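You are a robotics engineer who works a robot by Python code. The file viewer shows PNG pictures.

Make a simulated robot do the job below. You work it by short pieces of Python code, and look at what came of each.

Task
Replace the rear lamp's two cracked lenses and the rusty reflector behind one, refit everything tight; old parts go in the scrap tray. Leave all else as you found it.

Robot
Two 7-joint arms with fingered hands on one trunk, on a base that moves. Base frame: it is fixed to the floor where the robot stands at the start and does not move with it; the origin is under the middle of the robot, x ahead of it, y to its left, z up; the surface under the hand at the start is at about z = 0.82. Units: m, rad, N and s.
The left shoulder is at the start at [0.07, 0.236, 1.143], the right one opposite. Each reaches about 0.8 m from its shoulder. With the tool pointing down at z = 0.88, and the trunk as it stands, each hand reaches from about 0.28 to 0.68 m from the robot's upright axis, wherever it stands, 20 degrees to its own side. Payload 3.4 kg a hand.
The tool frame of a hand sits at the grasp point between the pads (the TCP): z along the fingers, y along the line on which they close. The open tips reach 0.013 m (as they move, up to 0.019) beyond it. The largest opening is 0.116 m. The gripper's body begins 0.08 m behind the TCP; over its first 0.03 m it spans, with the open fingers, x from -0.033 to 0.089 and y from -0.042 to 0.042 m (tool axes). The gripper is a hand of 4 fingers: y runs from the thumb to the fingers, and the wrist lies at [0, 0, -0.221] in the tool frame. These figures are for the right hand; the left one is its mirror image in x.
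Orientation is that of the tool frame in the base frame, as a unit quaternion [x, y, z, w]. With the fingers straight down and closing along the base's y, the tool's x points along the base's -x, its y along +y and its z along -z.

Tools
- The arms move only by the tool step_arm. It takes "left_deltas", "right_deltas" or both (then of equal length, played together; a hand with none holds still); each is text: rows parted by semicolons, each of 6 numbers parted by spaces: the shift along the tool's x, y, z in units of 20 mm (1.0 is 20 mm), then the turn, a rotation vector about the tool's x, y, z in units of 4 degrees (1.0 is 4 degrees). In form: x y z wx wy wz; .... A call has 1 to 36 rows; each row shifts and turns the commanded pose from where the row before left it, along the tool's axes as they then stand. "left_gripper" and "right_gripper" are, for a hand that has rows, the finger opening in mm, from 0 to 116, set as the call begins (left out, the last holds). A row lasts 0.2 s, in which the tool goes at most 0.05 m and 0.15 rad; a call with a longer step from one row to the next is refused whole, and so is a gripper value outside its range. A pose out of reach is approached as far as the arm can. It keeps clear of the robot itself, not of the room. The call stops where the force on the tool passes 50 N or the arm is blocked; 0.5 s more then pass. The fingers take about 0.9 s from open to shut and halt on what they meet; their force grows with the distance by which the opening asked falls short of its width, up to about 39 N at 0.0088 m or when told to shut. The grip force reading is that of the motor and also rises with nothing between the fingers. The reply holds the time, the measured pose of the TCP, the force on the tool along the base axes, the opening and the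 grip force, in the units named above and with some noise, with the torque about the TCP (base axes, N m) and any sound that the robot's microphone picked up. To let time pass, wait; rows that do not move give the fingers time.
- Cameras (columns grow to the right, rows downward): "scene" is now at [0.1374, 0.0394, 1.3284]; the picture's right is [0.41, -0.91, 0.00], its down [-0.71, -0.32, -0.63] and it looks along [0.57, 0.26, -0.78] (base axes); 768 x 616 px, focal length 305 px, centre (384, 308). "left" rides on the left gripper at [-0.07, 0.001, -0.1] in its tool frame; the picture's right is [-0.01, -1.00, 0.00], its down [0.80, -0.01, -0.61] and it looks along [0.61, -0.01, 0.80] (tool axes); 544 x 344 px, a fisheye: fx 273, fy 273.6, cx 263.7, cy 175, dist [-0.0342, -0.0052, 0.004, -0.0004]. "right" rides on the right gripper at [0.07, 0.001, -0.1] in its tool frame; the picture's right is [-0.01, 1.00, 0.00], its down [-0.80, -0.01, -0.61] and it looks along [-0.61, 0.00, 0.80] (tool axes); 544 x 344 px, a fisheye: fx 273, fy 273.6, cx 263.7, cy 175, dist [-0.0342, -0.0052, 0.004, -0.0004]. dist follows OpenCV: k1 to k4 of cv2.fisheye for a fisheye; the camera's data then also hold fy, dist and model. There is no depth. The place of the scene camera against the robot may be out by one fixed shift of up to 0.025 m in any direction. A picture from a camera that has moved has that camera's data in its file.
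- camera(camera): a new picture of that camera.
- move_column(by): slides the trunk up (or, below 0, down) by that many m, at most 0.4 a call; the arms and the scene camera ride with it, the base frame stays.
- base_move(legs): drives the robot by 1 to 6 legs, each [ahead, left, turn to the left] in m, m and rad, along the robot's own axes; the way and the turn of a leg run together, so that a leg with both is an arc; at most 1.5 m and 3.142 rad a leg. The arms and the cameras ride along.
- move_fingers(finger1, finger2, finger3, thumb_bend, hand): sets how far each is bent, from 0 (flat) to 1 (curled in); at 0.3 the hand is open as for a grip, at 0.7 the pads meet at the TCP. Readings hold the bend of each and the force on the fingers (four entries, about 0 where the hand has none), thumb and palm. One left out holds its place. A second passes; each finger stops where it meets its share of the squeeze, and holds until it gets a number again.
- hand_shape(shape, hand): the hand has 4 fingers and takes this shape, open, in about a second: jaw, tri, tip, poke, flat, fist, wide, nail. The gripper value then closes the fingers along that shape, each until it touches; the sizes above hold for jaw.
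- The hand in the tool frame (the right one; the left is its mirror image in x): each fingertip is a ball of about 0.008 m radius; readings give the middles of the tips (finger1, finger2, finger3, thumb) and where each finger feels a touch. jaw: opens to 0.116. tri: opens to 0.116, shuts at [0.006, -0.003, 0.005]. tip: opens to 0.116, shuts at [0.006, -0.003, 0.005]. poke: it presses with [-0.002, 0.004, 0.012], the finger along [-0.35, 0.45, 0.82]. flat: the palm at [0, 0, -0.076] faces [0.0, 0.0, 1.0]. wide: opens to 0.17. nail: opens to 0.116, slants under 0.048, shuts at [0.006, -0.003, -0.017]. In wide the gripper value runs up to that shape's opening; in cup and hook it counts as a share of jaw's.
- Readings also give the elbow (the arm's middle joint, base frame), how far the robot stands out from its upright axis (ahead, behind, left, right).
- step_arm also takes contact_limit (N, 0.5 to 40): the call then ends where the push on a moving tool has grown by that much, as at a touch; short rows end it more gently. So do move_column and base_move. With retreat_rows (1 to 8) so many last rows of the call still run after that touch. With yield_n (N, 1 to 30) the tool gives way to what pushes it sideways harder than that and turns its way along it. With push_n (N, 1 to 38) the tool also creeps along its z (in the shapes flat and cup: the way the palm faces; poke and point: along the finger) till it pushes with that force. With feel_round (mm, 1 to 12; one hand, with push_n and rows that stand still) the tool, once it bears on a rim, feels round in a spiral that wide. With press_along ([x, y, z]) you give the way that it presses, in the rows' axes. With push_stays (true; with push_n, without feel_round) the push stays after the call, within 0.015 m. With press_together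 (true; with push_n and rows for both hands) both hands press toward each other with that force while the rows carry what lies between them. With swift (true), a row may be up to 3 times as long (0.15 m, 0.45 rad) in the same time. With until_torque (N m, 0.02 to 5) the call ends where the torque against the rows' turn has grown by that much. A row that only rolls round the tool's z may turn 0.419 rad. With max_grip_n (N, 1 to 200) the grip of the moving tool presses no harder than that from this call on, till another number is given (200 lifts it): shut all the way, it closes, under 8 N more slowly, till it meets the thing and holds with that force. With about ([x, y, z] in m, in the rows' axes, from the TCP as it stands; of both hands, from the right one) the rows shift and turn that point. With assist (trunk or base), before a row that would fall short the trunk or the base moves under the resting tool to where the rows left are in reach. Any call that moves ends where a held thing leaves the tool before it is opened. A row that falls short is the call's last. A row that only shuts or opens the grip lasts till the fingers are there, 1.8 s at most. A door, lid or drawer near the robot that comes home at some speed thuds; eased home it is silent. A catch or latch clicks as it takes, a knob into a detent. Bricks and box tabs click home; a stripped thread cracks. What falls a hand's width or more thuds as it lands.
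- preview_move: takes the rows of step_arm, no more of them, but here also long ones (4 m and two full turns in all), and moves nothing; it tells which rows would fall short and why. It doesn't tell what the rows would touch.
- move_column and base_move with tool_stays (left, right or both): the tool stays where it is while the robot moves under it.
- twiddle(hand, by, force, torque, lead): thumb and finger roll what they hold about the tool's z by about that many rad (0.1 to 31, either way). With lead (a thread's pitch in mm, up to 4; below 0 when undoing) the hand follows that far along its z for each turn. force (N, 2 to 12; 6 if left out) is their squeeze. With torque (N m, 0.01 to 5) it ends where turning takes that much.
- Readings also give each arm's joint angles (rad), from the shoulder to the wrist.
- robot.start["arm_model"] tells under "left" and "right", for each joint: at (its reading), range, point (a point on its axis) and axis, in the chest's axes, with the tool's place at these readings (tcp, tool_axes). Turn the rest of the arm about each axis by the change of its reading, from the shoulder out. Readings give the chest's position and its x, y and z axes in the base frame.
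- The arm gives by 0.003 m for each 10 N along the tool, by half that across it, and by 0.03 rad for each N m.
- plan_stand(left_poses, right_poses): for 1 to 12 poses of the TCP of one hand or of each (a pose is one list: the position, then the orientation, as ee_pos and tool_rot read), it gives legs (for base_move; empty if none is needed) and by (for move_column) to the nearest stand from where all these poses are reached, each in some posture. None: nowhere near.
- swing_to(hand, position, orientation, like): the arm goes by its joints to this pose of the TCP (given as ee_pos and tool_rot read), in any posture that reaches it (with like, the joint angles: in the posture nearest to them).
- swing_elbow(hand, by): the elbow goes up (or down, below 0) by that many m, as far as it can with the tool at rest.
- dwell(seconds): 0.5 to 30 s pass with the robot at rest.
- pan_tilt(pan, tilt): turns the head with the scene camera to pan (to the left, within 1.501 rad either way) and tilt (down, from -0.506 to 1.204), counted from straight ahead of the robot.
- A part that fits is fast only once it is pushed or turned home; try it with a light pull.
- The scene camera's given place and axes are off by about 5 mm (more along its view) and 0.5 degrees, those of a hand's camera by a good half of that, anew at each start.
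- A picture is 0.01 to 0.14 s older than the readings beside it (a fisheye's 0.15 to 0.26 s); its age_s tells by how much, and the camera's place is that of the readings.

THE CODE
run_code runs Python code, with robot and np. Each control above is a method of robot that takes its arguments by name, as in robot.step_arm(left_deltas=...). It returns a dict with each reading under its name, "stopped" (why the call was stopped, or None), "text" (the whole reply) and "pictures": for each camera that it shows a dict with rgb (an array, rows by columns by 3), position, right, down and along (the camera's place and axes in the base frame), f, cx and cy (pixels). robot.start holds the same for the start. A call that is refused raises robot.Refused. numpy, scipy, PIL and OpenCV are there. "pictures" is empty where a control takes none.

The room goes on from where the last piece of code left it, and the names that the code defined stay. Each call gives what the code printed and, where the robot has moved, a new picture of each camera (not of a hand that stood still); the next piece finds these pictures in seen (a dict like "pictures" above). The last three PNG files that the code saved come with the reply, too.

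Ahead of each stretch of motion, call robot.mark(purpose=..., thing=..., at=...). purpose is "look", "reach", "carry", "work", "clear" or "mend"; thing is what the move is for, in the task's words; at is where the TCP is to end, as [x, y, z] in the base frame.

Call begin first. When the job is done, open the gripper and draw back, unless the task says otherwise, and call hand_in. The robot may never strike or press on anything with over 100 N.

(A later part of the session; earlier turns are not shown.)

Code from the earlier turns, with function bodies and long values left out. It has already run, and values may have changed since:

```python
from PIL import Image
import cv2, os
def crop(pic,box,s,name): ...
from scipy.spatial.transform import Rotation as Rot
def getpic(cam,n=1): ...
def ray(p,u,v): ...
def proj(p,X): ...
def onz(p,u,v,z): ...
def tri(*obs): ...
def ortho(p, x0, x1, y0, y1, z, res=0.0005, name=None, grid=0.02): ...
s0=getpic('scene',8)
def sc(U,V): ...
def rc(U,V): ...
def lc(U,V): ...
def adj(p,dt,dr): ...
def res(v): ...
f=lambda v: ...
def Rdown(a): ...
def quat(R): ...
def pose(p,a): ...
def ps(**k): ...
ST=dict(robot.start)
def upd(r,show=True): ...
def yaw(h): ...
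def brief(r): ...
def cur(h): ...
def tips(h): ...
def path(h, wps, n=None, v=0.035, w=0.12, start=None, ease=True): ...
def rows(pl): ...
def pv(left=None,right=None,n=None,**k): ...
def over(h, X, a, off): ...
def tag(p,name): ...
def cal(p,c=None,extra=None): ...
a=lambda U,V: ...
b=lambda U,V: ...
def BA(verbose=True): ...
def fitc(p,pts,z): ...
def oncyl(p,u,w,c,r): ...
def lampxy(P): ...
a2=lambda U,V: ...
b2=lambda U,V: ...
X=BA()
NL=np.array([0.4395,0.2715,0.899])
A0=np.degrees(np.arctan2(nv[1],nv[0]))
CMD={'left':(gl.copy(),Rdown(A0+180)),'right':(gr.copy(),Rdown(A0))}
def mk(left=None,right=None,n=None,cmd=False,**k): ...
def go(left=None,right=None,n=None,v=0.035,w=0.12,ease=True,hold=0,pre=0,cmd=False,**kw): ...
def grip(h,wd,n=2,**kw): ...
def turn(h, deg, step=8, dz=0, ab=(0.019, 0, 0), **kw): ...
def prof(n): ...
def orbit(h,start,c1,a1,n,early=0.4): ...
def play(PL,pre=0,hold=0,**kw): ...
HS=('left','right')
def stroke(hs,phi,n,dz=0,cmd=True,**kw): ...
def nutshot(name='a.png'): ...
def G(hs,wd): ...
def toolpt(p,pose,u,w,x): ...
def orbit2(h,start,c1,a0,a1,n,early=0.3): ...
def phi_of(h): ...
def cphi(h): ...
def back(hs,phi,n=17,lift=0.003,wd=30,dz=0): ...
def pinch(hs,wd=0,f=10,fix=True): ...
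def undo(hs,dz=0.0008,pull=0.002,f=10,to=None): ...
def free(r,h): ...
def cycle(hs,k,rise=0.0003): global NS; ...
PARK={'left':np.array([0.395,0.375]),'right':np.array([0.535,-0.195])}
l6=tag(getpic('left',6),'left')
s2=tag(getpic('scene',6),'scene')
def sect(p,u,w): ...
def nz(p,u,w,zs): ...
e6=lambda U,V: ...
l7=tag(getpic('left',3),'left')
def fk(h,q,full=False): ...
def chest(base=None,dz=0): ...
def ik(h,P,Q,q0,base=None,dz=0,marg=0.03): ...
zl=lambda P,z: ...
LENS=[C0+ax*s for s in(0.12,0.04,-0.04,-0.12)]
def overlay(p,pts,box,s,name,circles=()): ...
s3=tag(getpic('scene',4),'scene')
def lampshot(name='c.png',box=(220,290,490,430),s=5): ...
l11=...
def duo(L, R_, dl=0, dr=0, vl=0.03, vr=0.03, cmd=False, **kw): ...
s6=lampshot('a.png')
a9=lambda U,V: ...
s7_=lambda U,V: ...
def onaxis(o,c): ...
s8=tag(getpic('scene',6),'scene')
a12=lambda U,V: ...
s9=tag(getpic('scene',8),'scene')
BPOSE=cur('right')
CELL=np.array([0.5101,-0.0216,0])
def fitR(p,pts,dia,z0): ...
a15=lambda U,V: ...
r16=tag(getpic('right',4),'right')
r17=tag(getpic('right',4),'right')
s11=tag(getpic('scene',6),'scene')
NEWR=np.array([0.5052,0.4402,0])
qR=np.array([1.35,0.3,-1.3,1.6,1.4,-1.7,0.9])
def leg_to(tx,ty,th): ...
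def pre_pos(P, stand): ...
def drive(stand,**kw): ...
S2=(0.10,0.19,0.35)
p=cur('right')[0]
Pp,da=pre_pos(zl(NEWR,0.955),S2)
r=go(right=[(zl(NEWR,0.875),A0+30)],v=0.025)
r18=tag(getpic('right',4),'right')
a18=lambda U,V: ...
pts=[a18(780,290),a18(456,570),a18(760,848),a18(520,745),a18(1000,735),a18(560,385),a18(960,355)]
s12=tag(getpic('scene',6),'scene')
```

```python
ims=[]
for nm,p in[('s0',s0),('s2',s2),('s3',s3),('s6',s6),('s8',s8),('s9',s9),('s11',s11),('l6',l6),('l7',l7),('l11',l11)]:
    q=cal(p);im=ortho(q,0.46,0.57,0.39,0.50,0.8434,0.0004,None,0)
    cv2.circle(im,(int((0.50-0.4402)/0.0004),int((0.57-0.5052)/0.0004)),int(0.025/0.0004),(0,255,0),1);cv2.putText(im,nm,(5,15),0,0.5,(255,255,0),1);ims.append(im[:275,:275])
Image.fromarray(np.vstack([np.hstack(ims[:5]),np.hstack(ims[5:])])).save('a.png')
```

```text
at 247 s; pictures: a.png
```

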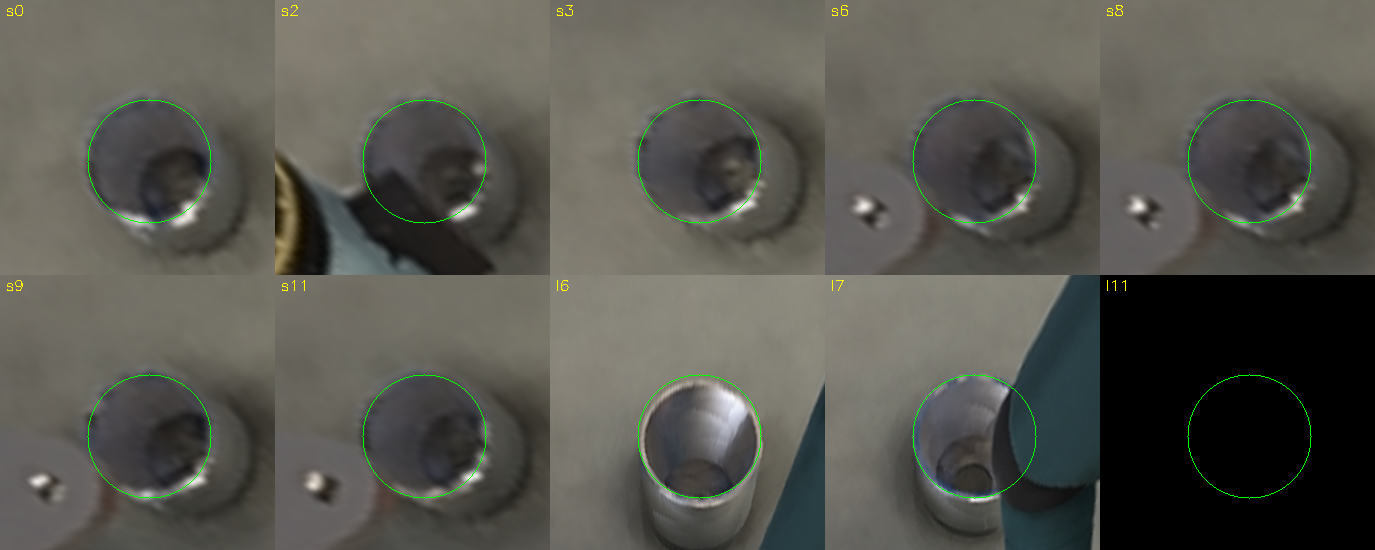

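```python
print(proj(cal(s12),[0.5052,0.4402,0.835]),proj(cal(s12),[0.5186,0.4547,0.835]))
q=dict(r18);q['position']=r18['position']+np.array([0.5054,0.4331,0.9553])-np.array(ST['right_ee_pos'])
print(proj(cal(q),[0.5052,0.4402,0.8434]),proj(cal(q),[0.5186,0.4547,0.8434]))
r19=tag(getpic('right',4),'right')
A=Image.fromarray(r18['rgb']).crop((230,60,370,190)).resize((700,650),Image.LANCZOS);B=Image.fromarray(r19['rgb']).crop((230,60,370,190)).resize((700,650),Image.LANCZOS)
W_=Image.new('RGB',(1400,650));W_.paste(A,(0,0));W_.paste(B,(700,0));W_.save('a.png')
crop(s12,(380,270,480,370),9,'b.png');print(os.listdir('.'))
```

```text
[418.1538 336.2029] [416.955  328.0129]
[268.1051  81.5584] [293.086   80.3906]
['now.json', '.link', '.new', 'a.png', '.mark', 'c.png', '.shown', 'printed.txt', 'pics', 'b.png']
at 247 s; pictures: a.png, b.png
```

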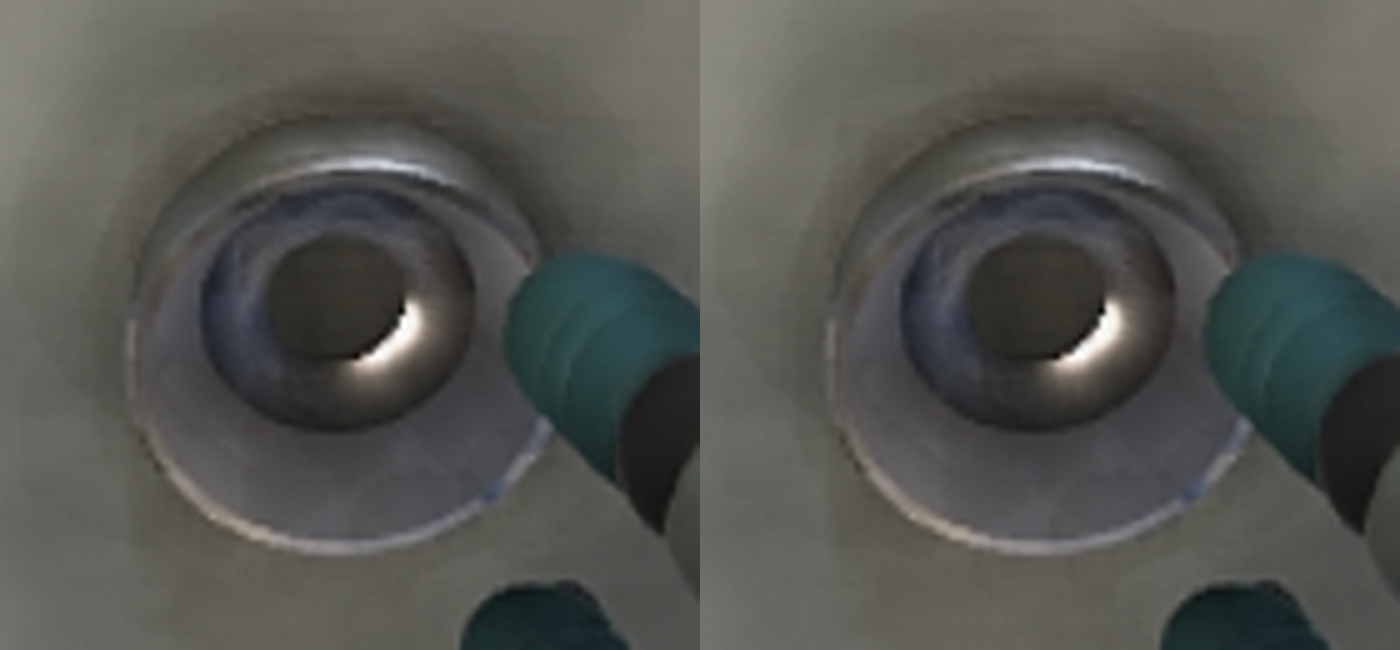

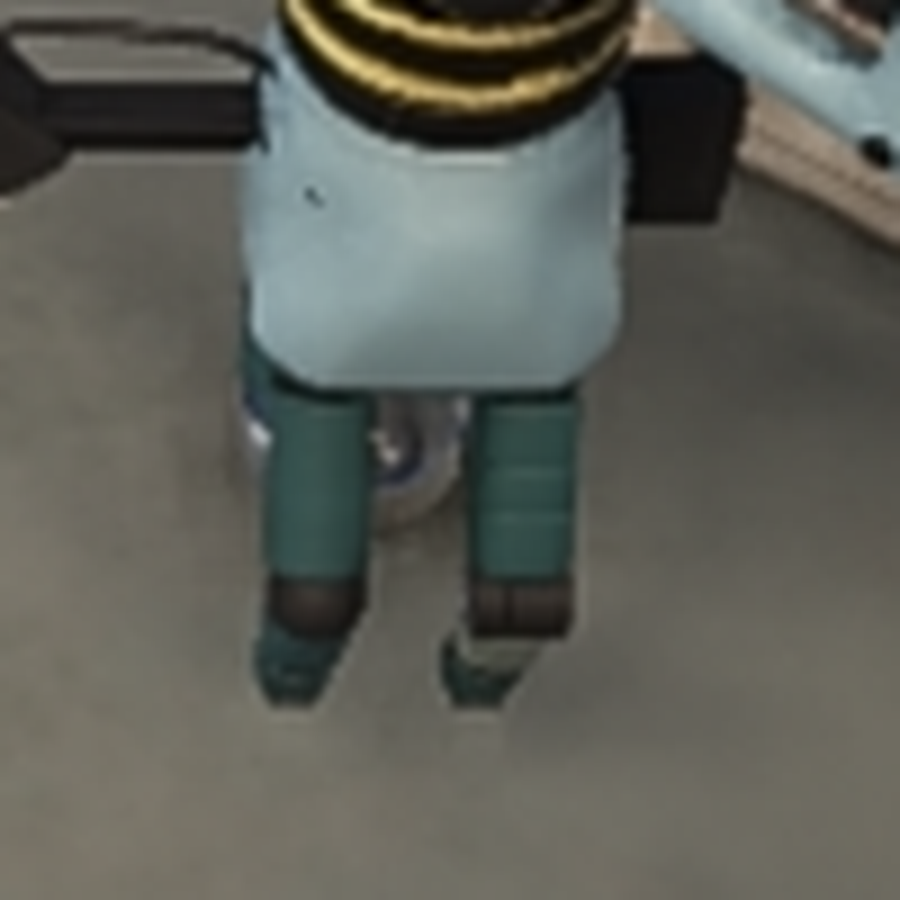

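```python
print(s12['age_s'],r18['age_s'],r19['age_s'])
r=upd(robot.dwell(seconds=1.0))
r19=tag(getpic('right',4),'right');s13=tag(getpic('scene',4),'scene');crop(s13,(380,270,480,370),9,'b.png')
```

```text
0.05 0.185 0.185
t 248.2 stopped: None
  > stops so far: 1, the hardest at 71 N
  left [0.1355 0.8475 0.9667] yaw -146.5 z [-0.003  0.004 -1.   ] F [-0.3, 0.5, -1.8] M [0.0, 0.0, -0.05] w 0.0627 g 8.8 ff [8.4, 7.9, 8.2, 0.1, 8.0, 0.0]
  right [0.504  0.4395 0.8755] yaw 43.8 z [ 0.  0. -1.] F [0.1, -0.5, -0.1] M [-0.01, 0.0, 0.0] w 0.0612 g 0.0 ff [0.0, 0.0, 0.0, 0.0, 0.0, 0.1]
at 248 s; pictures: scene, b.png
```

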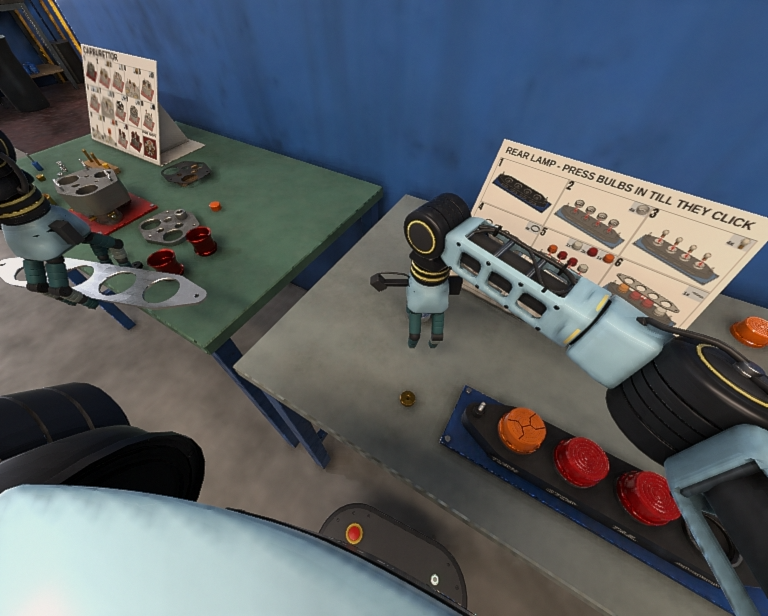

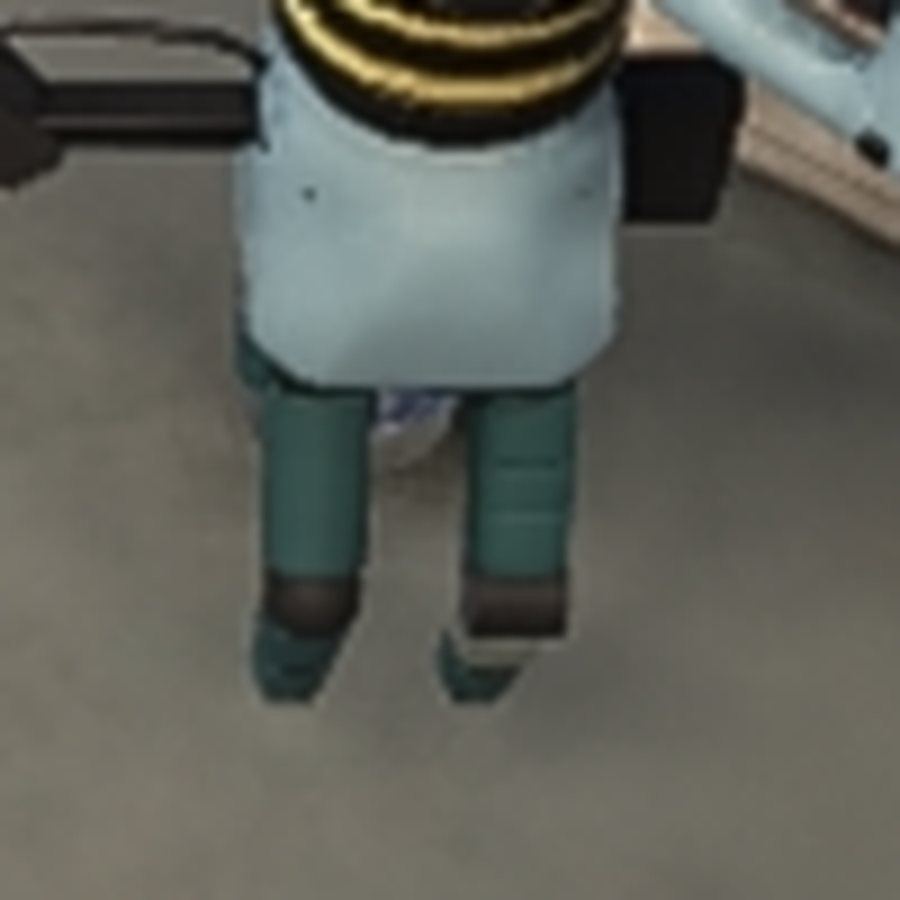

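```python
crop(r19,(0,0,544,344),2.5,'a.png')
print(r['text'])
```

```text
t: 248.2
left_ee_pos: [0.1355, 0.8475, 0.9667]
left_tool_rot: [0.881, -0.473, -0.002, -0.001]
left_contact_force: [-0.3, 0.5, -1.8]
left_mean force: [-0.23, -0.29, -1.95]
left_moment: [0.0, 0.0, -0.05]
left_width: 0.0627
left_gripper_force: 8.8
left_shape: tip
left_bend: [0.49, 0.48, 0.48, 0.48]
left_finger forces: [8.4, 7.9, 8.2, 0.1, 8.0, 0.0]
left_fingertips: [[-0.0188, 0.0389, 0.0047], [0.0191, 0.0391, 0.0044], [0.0184, -0.0399, 0.0048], [-0.0186, -0.0404, 0.0038]]
left_touch: [[-0.0188, 0.0344, -0.0013], [0.0192, 0.0344, -0.0025], [0.0193, -0.0371, -0.0019], [-0.0171, -0.0373, -0.0022]]
left_joint angles: [-0.848, 1.098, 1.299, 1.738, -1.84, 1.991, -0.086]
left_elbow: [-0.0654, 0.6484, 1.0705]
right_ee_pos: [0.504, 0.4395, 0.8755]
right_tool_rot: [0.392, 0.92, 0.0, 0.0]
right_contact_force: [0.1, -0.5, -0.1]
right_mean force: [0.15, 0.03, -0.06]
right_moment: [-0.01, 0.0, 0.0]
right_width: 0.0612
right_gripper_force: 0.0
right_shape: tip
right_bend: [0.49, 0.49, 0.49, 0.49]
right_finger forces: [0.0, 0.0, 0.0, 0.0, 0.0, 0.1]
right_fingertips: [[0.0193, 0.0393, 0.0051], [-0.0191, 0.0389, 0.0045], [-0.0191, -0.0384, 0.0051], [0.0196, -0.0393, 0.0058]]
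right_joint angles: [1.318, -0.119, -1.386, 1.131, 1.25, -1.653, 0.798]
right_elbow: [0.473, 0.1362, 1.0803]
trunk travel left (down, up): [-0.649, 0.291]
robot x, y, heading: [0.1057, 0.1911, 0.347]
stands out: [0.537, 0.263, 0.703, 0.293]
chest position: [0.1028, 0.1892, 1.1433]
chest axes: [[0.9392, 0.3433, -0.001], [-0.3433, 0.9392, -0.0014], [0.0005, 0.0017, 1.0]]
head pan, tilt: [0.424, 0.89]
stops so far: 1, the hardest at 71 N
at 248 s; pictures: a.png
```

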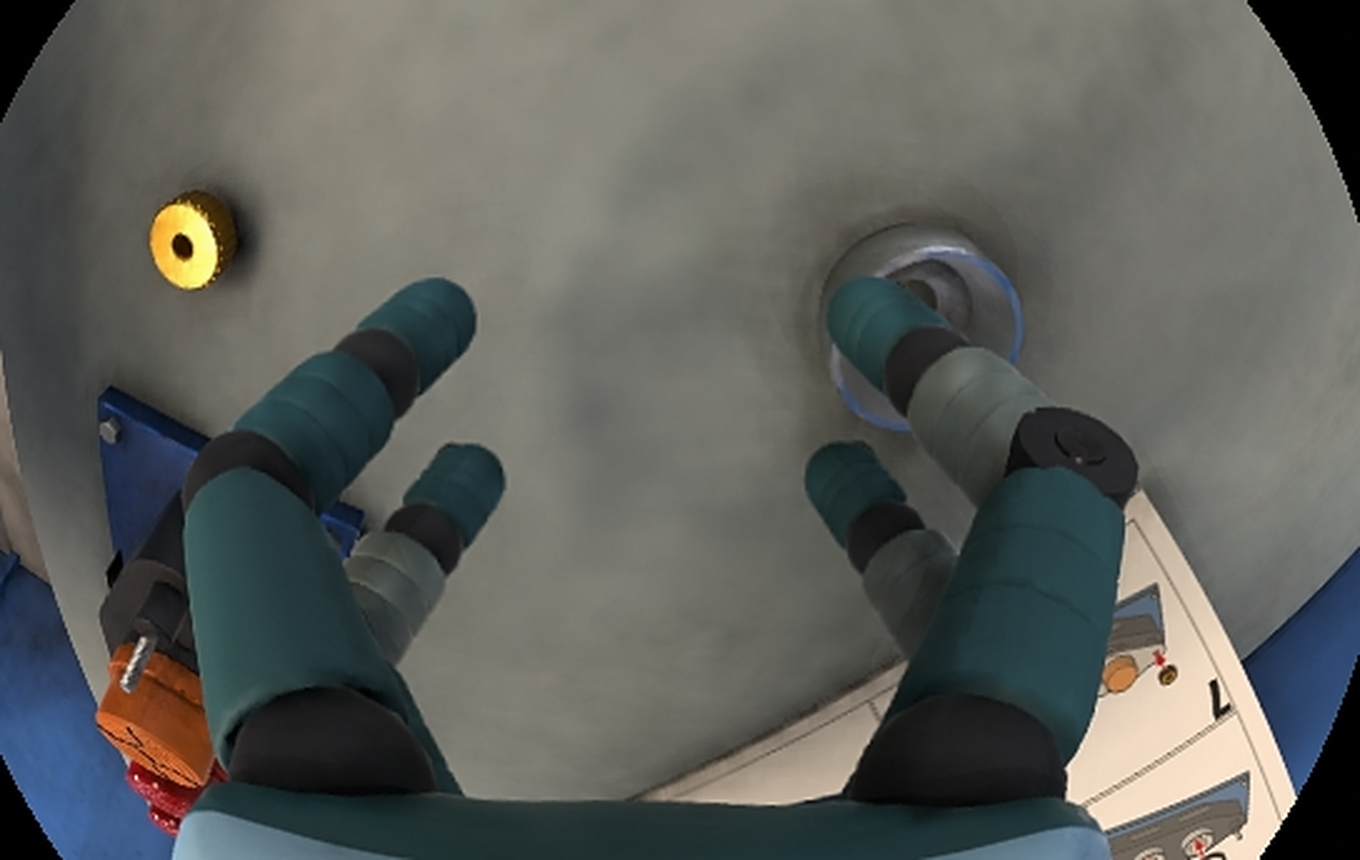

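```python
a19=lambda U,V:(r19,U/2.5,V/2.5)
pts=[a19(900,432),a19(1024,325),a19(945,246),a19(831,370),a19(1000,270),a19(860,418)]
print(fitc(r19,pts,0.8434),fitR(r19,pts,0.05,0.843))
c_=fitc(r19,pts,0.8434)[0];print(proj(cal(s13),[c_[0],c_[1],0.83]))
robot.mark(purpose='reach',thing='new reflector',at=[c_[0],c_[1],0.847])
x=pv(right=[(np.r_[c_,0.87],None),(np.r_[c_,0.846],None)])
```

```text
(array([0.5507, 0.4837]), np.float64(0.0492), np.float64(0.00018)) [0.5523 0.4835 0.8413]
[416.1705 312.6206]
right hand would fall short: row 3, 4 (row 3: joint 2 at its end (1 is at the shoulder); short by 0.012 m and 0.0 rad; no clear posture reaches the last pose from here; it does with the base 0.1 m ahead and 0.0 to the left; it does with the tool turned by [0.262, 0.0, 0.0] rad about the base axes; with assist the robot looks for a place from which the rows are in reach)
right fingertips at the last pose, as now bent (base frame): [[0.566, 0.525, 0.841], [0.592, 0.497, 0.841], [0.536, 0.444, 0.841], [0.51, 0.471, 0.841]]
at 248 s; pictures: scene
```

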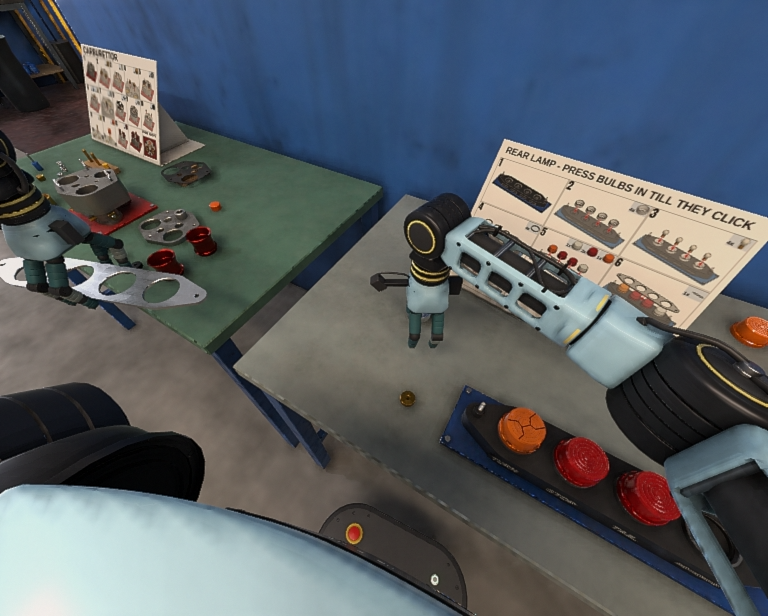

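```python
NEWR=np.r_[c_,0]
TR=[(zl(NEWR,0.845),A0+32),(zl(CELL,0.884),A0),(zl(CELL,0.95),A0),(BPOSE[0],A0),(zl(LENS[0],0.898),A0)]
for bs in[(0.13,0.22,0.35),(0.14,0.22,0.3),(0.12,0.23,0.38),(0.14,0.2,0.38),(0.12,0.24,0.3),(0.11,0.25,0.35)]:
    print(bs,np.round([ik('right',P,Rdown(a_),qR,bs,marg=0.06)[1] for P,a_ in TR],3))
```

```text
(0.13, 0.22, 0.35) [0.    0.005 0.006 0.    0.   ]
(0.14, 0.22, 0.3) [0.    0.005 0.006 0.    0.   ]
(0.12, 0.23, 0.38) [0.    0.001 0.002 0.    0.   ]
(0.14, 0.2, 0.38) [0.    0.015 0.016 0.    0.   ]
(0.12, 0.24, 0.3) [0. 0. 0. 0. 0.]
(0.11, 0.25, 0.35) [0. 0. 0. 0. 0.]
at 248 s; pictures: none, as the robot has not moved
```

```python
S2=(0.118,0.243,0.315)
r=drive(S2)
r=go(right=[(zl(NEWR,0.868),A0+28)],v=0.015)
r20=tag(getpic('right',4),'right');overlay(r20,[],(190,50,340,200),7,'a.png',[(zl(NEWR,0.8434),0.025)])
```

```text
t 249.5 stopped: None
  > stops so far: 1, the hardest at 71 N
  left [0.1688 0.9004 0.9653] yaw -148.2 z [-0.003  0.004 -1.   ] F [0.2, 1.0, -2.3] M [0.0, -0.03, -0.01] w 0.0627 g 9.0 ff [8.3, 8.1, 8.4, 0.0, 8.1, 0.0]
  right [0.5234 0.4801 0.8746] yaw 41.9 z [ 0.    -0.004 -1.   ] F [-0.2, 0.8, 0.1] M [-0.02, 0.03, -0.04] w 0.0612 g 0.1 ff [0.0, 0.0, 0.0, 0.0, 0.0, 0.0]
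  base [0.1127, 0.2419, 0.32]
t 250.7 stopped: None
  > right joints allow a turn about the tool's z of: [2.443, -3.665]
  > stops so far: 1, the hardest at 71 N
  left [0.1679 0.8977 0.9667] yaw -148.2 z [-0.002  0.005 -1.   ] F [0.0, 0.0, -3.3] M [-0.02, 0.02, -0.02] w 0.0627 g 9.2 ff [8.3, 8.0, 8.3, 0.1, 8.0, 0.0]
  right [0.5513 0.4843 0.8681] yaw 41.5 z [ 0.003  0.001 -1.   ] F [-0.4, -0.1, 0.8] M [0.02, 0.02, 0.02] w 0.0612 g 0.1 ff [0.0, 0.0, 0.1, 0.0, 0.1, 0.0]
at 251 s; pictures: scene, right, left, a.png
```

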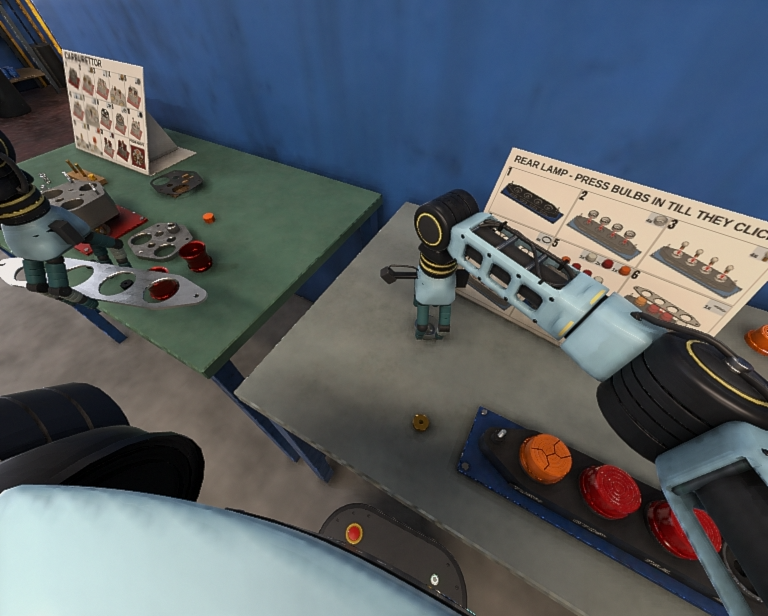

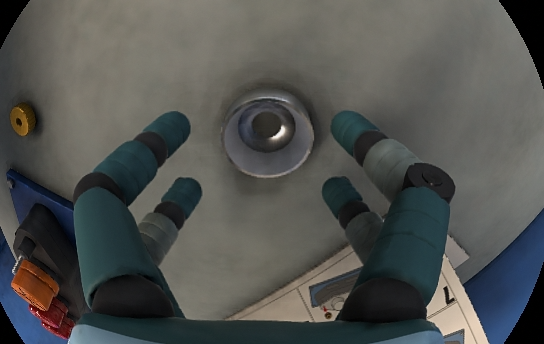

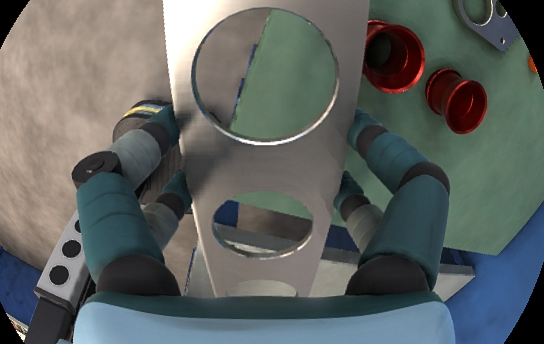

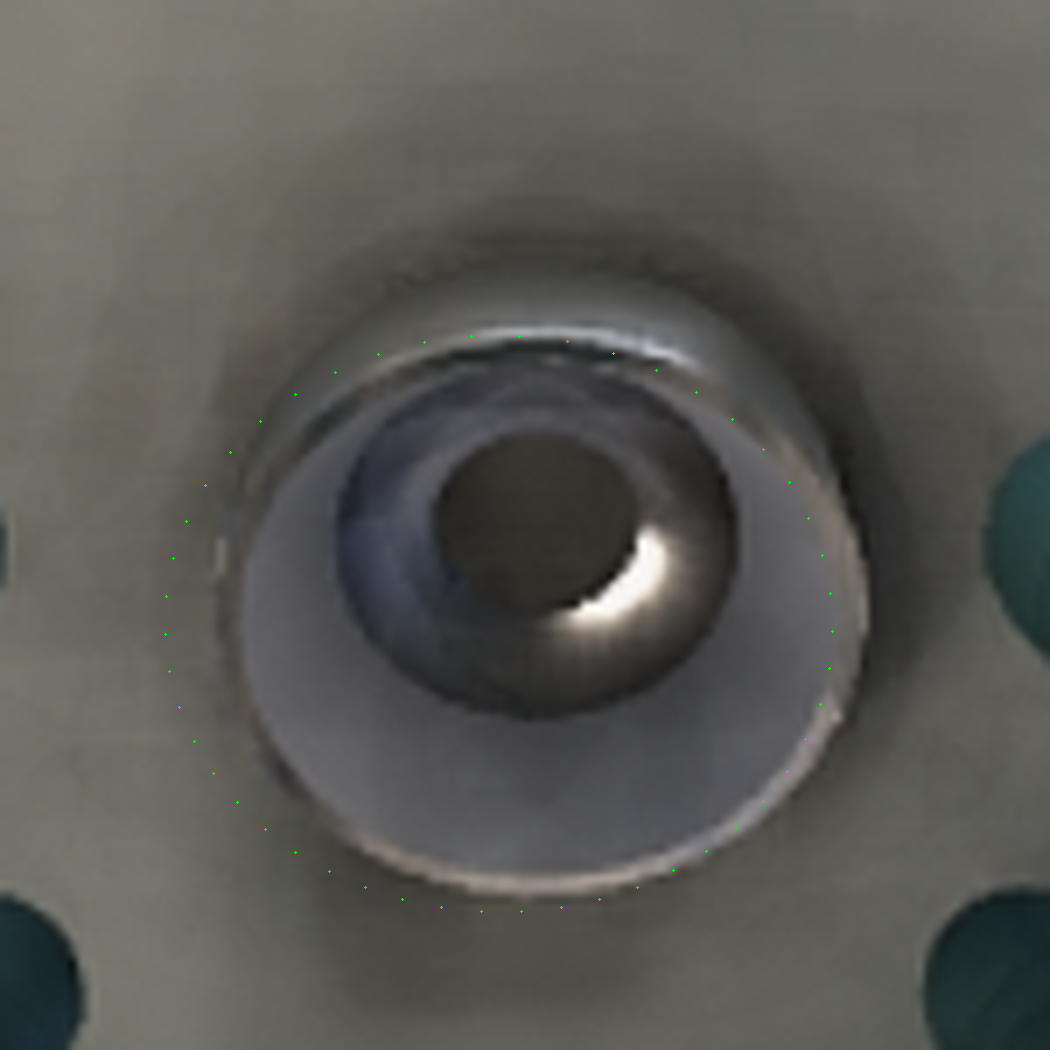

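```python
a20=lambda U,V:(r20,190+U/7,50+V/7)
pts=[a20(545,322),a20(215,610),a20(870,610),a20(535,898),a20(300,805),a20(780,805),a20(310,410),a20(775,410)]
cc=fitc(r20,pts,0.8434);print(cc)
r=go(right=[(np.r_[cc[0],0.86],None),(np.r_[cc[0],0.8462],None)],v=0.008,contact_limit=3,right_gripper=58)
r=grip('right',0,n=1,max_grip_n=8)
r21=tag(getpic('right',4),'right')
A=Image.fromarray(r17['rgb']).crop((190,80,340,230)).resize((675,675),Image.LANCZOS);B=Image.fromarray(r21['rgb']).crop((190,80,340,230)).resize((675,675),Image.LANCZOS)
W_=Image.new('RGB',(1350,675));W_.paste(A,(0,0));W_.paste(B,(675,0));W_.save('a.png')
```

```text
(array([0.5524, 0.4867]), np.float64(0.049), np.float64(0.00014))
t 252.2 stopped: None
  > right joints allow a turn about the tool's z of: [2.443, -3.665]
  > stops so far: 1, the hardest at 71 N
  left [0.1679 0.8977 0.9668] yaw -148.2 z [-0.002  0.005 -1.   ] F [0.9, 0.3, -2.1] M [-0.01, 0.0, 0.0] w 0.0627 g 9.0 ff [8.3, 8.0, 8.3, 0.0, 7.9, 0.0]
  right [0.5509 0.4864 0.8464] yaw 41.6 z [ 0.003  0.001 -1.   ] F [0.1, 0.3, -0.1] M [0.04, 0.02, -0.01] w 0.0574 g 0.0 ff [0.1, 0.0, 0.0, 0.0, 0.0, 0.1]
t 254.2 stopped: None
  > right joints allow a turn about the tool's z of: [2.443, -3.665]
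  > stops so far: 1, the hardest at 71 N
  left [0.1677 0.8976 0.9668] yaw -148.2 z [-0.002  0.005 -1.   ] F [0.9, 0.4, -1.3] M [-0.01, -0.02, 0.02] w 0.0627 g 8.9 ff [8.2, 8.0, 8.3, 0.0, 8.0, 0.0]
  right [0.5512 0.4866 0.8475] yaw 41.6 z [ 0.003  0.001 -1.   ] F [0.6, 0.5, 2.6] M [0.01, -0.02, 0.0] w 0.0325 g 5.2 ff [3.1, 3.7, 4.1, 0.1, 2.3, 0.0]
  tips [[0.0187, 0.0203, 0.0042], [-0.0194, 0.0267, 0.0044], [-0.0196, -0.0272, 0.0043], [0.0191, -0.0204, 0.0038]] touch [[0.0142, 0.0165, 0.0071], [-0.0174, 0.0219, 0.0073], [-0.016, -0.0219, 0.0071], [0.0149, -0.0162, 0.007]]
at 254 s; pictures: scene, right, a.png
```

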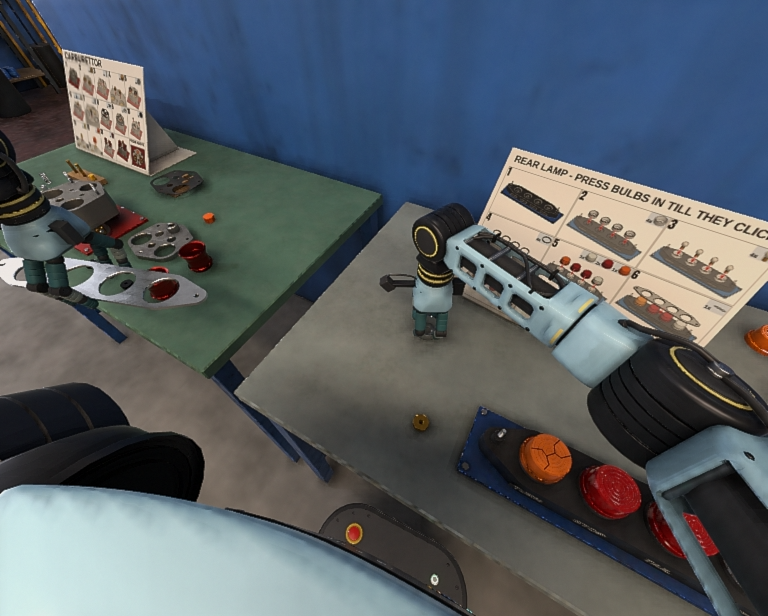

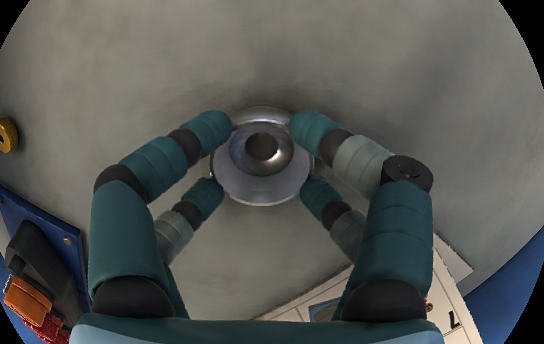

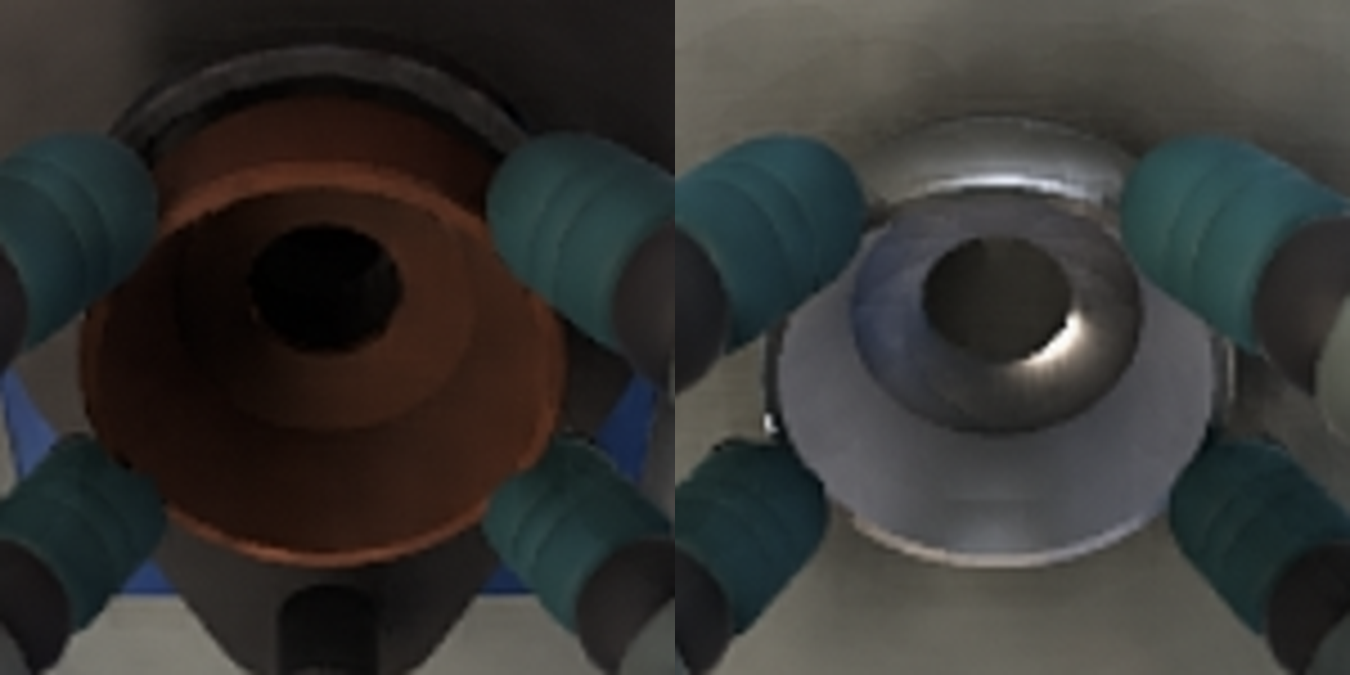

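```python
p,R=cur('right')
robot.mark(purpose='mend',thing='new reflector',at=zl(p,0.8425).tolist())
r=go(right=[(zl(p-R[:,0]*0.0015,0.8428),None)],n=2,pre=2,right_gripper=52)
r=grip('right',0,n=1,max_grip_n=8)
r21=tag(getpic('right',4),'right')
B=Image.fromarray(r21['rgb']).crop((190,80,340,230)).resize((675,675),Image.LANCZOS);W_.paste(B,(675,0));W_.save('a.png')
```

```text
t 256.1 stopped: None
  > right joints allow a turn about the tool's z of: [2.443, -3.665]
  > stops so far: 1, the hardest at 71 N
  left [0.1679 0.8977 0.9668] yaw -148.2 z [-0.002  0.005 -1.   ] F [-0.2, -0.1, -1.8] M [0.0, 0.02, 0.01] w 0.0627 g 9.0 ff [8.3, 8.1, 8.4, 0.0, 8.0, 0.0]
  right [0.5515 0.4843 0.8422] yaw 41.6 z [ 0.003  0.001 -1.   ] F [0.9, -0.1, -0.1] M [-0.04, 0.0, -0.01] w 0.052 g 0.1 ff [0.0, 0.1, 0.0, 0.1, 0.1, 0.0]
t 257.4 stopped: None
  > right joints allow a turn about the tool's z of: [2.443, -3.665]
  > stops so far: 1, the hardest at 71 N
  left [0.1679 0.8977 0.9668] yaw -148.2 z [-0.002  0.005 -1.   ] F [-0.1, -0.1, -1.7] M [-0.04, 0.01, 0.0] w 0.0627 g 8.5 ff [8.4, 8.0, 8.3, 0.1, 8.0, 0.0]
  right [0.5517 0.4847 0.8418] yaw 41.6 z [ 0.003  0.001 -1.   ] F [-0.1, 0.5, 0.0] M [0.02, 0.02, -0.03] w 0.0308 g 5.3 ff [4.6, 6.4, 6.2, 0.1, 4.6, 0.1]
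  tips [[0.0192, 0.0222, 0.0053], [-0.0193, 0.027, 0.005], [-0.0193, -0.0272, 0.0047], [0.019, -0.0217, 0.0047]] touch [[0.0139, 0.0185, 0.0053], [-0.0172, 0.0219, 0.0048], [-0.016, -0.0205, 0.0049], [0.0151, -0.0168, 0.0052]]
at 257 s; pictures: scene, right, a.png
```

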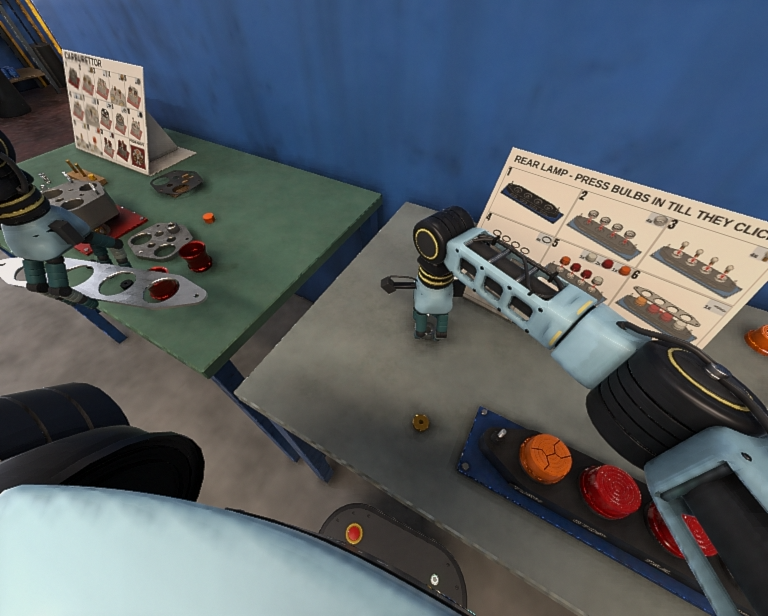

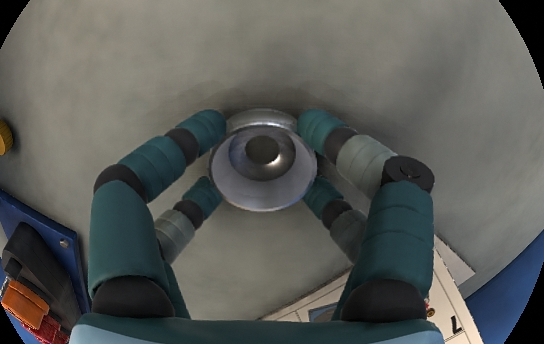

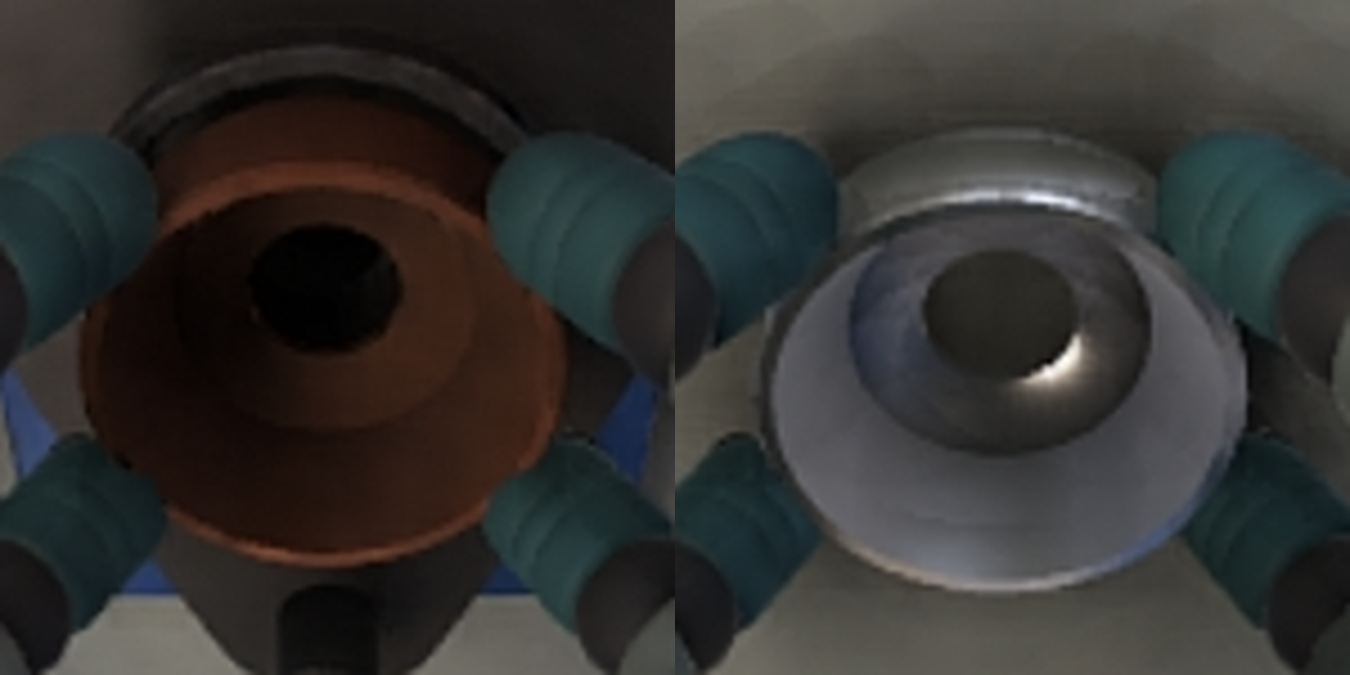

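```python
p,R=cur('right');OFF=np.array([-0.003,0,0])
hv=over('right',zl(CELL,0.925),A0,OFF)
W=[(zl(p,0.90),None),(zl(p*0.85+hv*0.15,0.955),A0+24),(zl(p*0.12+hv*0.88,0.955),A0),(hv,None)]
x=pv(right=W+[(zl(hv,0.88),None)],v=0.03)
if 'every row' in x['text']:
    robot.mark(purpose='carry',thing='new reflector',at=zl(hv,0.88).tolist())
    r=go(right=W,v=0.03)
    print(r['right_fingertips'],r.get('right_touch'))
    r22=tag(getpic('right',6),'right');overlay(r22,[],(180,30,350,225),6,'a.png',[(zl(CELL,0.8715),0.03)])
```

```text
every row is in reach
right fingertips at the last pose, as now bent (base frame): [[0.527, 0.006, 0.874], [0.541, -0.03, 0.874], [0.489, -0.043, 0.874], [0.485, -0.005, 0.874]]
t 263.7 stopped: None
  > right joints allow a turn about the tool's z of: [2.269, -3.665]
  > stops so far: 1, the hardest at 71 N
  left [0.1675 0.8982 0.9671] yaw -148.2 z [-0.002  0.005 -1.   ] F [0.7, -0.1, -2.0] M [-0.02, 0.03, 0.01] w 0.0627 g 9.2 ff [8.3, 7.8, 8.2, 0.1, 7.8, 0.0]
  right [ 0.5106 -0.0177  0.9241] yaw 13.6 z [-0.002  0.004 -1.   ] F [0.5, -0.9, -0.9] M [0.01, 0.01, -0.04] w 0.0317 g 8.1 ff [7.0, 9.0, 8.7, 0.1, 6.2, 0.0]
[[0.0195, 0.0214, 0.004], [-0.0193, 0.027, 0.005], [-0.0191, -0.0261, 0.0043], [0.0185, -0.0214, 0.0037]] [[0.015, 0.0179, 0.0037], [-0.0172, 0.022, 0.0049], [-0.0168, -0.0207, 0.0042], [0.0149, -0.017, 0.0045]]
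at 264 s; pictures: scene, right, a.png
```

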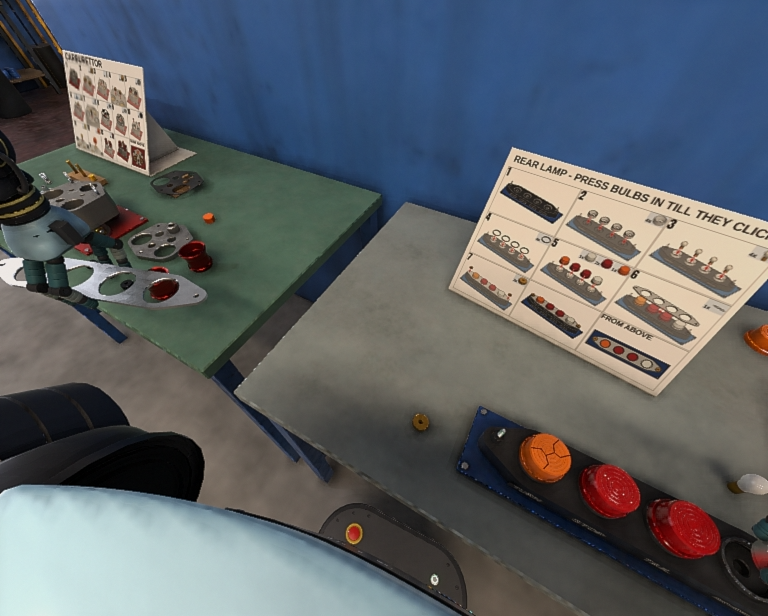

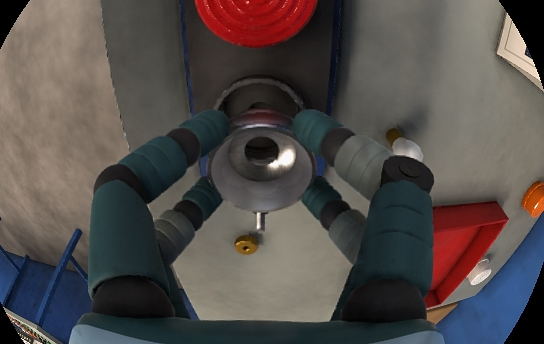

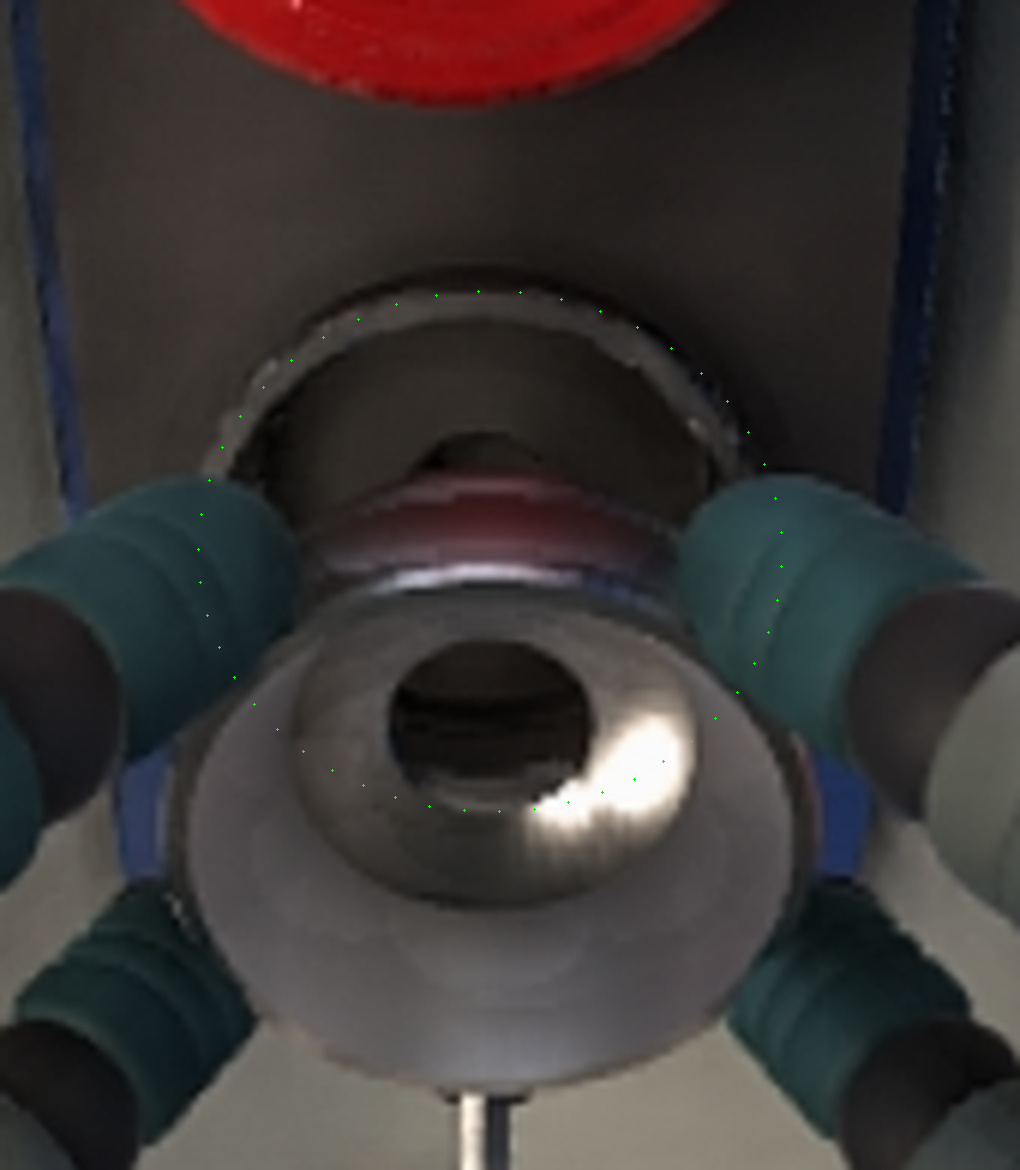

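```python
a22=lambda U,V:(r22,180+U/6,30+V/6);a17=lambda U,V:(r17,170+U/6,60+V/6)
g=fitc(r22,[a22(480,285),a22(205,460),a22(752,455),a22(270,365),a22(685,365),a22(360,310),a22(600,310)],0.8715);print('gasket',g)
pts=[a22(492,562),a22(492,1093),a22(165,840),a22(822,840),a22(280,1030),a22(700,1035),a22(300,620),a22(690,625)]
p,R=cur('right')
cN=fitR(r22,pts,0.049,0.92);print('new',cN,R.T@(cN-p))
pts=[a17(550,335),a17(550,878),a17(224,610),a17(876,610),a17(340,805),a17(765,805)]
cO=fitR(r17,pts,0.049,0.89);print('old',cO,cO-np.array([0.5108,-0.0214,0.8963]))
print('hole new',fitc(r22,[a22(490,640),a22(388,720),a22(595,720),a22(490,808)],cN[2]-0.018))
```

```text
gasket (array([ 0.5089, -0.0212]), np.float64(0.0597), np.float64(8e-05))
new [ 0.5103 -0.0193  0.9236] [-0.0015 -0.0006  0.0005]
old [ 0.5106 -0.0194  0.8935] [-0.0002  0.002  -0.0028]
hole new (array([ 0.51  , -0.0189]), np.float64(0.0169), np.float64(0.00019))
at 264 s; pictures: none, as the robot has not moved
```

```python
t=p+np.array([-0.0008,-0.0016,0])
r=go(right=[(zl(t,0.90),None)],v=0.012)
r=go(right=[(zl(t,0.877),None)],n=12,ease=False,contact_limit=3)
print(r['right_fingertips'],r.get('right_touch'))
r23=tag(getpic('right',6),'right')
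A=Image.fromarray(r16['rgb']).crop((190,80,340,230)).resize((675,675),Image.LANCZOS);B=Image.fromarray(r23['rgb']).crop((190,80,340,230)).resize((675,675),Image.LANCZOS)
W_.paste(A,(0,0));W_.paste(B,(675,0));W_.save('a.png')
```

```text
t 265.2 stopped: None
  > right joints allow a turn about the tool's z of: [2.269, -3.665]
  > stops so far: 1, the hardest at 71 N
  left [0.1675 0.8982 0.967 ] yaw -148.2 z [-0.002  0.005 -1.   ] F [1.2, -0.3, -1.5] M [-0.01, 0.0, -0.02] w 0.0627 g 8.9 ff [8.2, 7.9, 8.2, 0.1, 7.9, 0.1]
  right [ 0.5104 -0.0193  0.9004] yaw 13.6 z [-0.002  0.004 -1.   ] F [-0.7, 0.7, 0.5] M [-0.03, 0.06, -0.02] w 0.0314 g 7.5 ff [7.0, 8.9, 8.8, 0.0, 6.1, 0.0]
t 267.4 stopped: stopped in row 9 (right hand): the force on the tool changed by as much as was asked; the commanded pose now lies on the row's line, as far along as the tool got
  > right joints allow a turn about the tool's z of: [2.269, -3.665]
  > stops so far: 1, the hardest at 71 N
  > stopped in row 9 (right hand): the force on the tool changed by as much as was asked; the commanded pose now lies on the row's line, as far along as the tool got
  left [0.1674 0.8983 0.9669] yaw -148.2 z [-0.002  0.005 -1.   ] F [0.2, 0.4, -2.0] M [0.0, 0.03, 0.01] w 0.0627 g 8.9 ff [8.2, 7.9, 8.2, 0.0, 7.9, 0.0]
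  right [ 0.5104 -0.0205  0.8888] yaw 13.6 z [-0.     0.003 -1.   ] F [0.4, 0.3, 0.5] M [-0.03, 0.0, 0.07] w 0.0319 g 8.4 ff [7.1, 10.1, 9.4, 0.0, 6.3, 0.0]
[[0.0195, 0.0214, 0.004], [-0.0198, 0.0267, 0.0039], [-0.0191, -0.0261, 0.0043], [0.0185, -0.0214, 0.0037]] [[0.0147, 0.0169, 0.0041], [-0.0168, 0.0223, 0.0037], [-0.0157, -0.0208, 0.0037], [0.0164, -0.0171, 0.0033]]
at 267 s; pictures: scene, right, a.png
```

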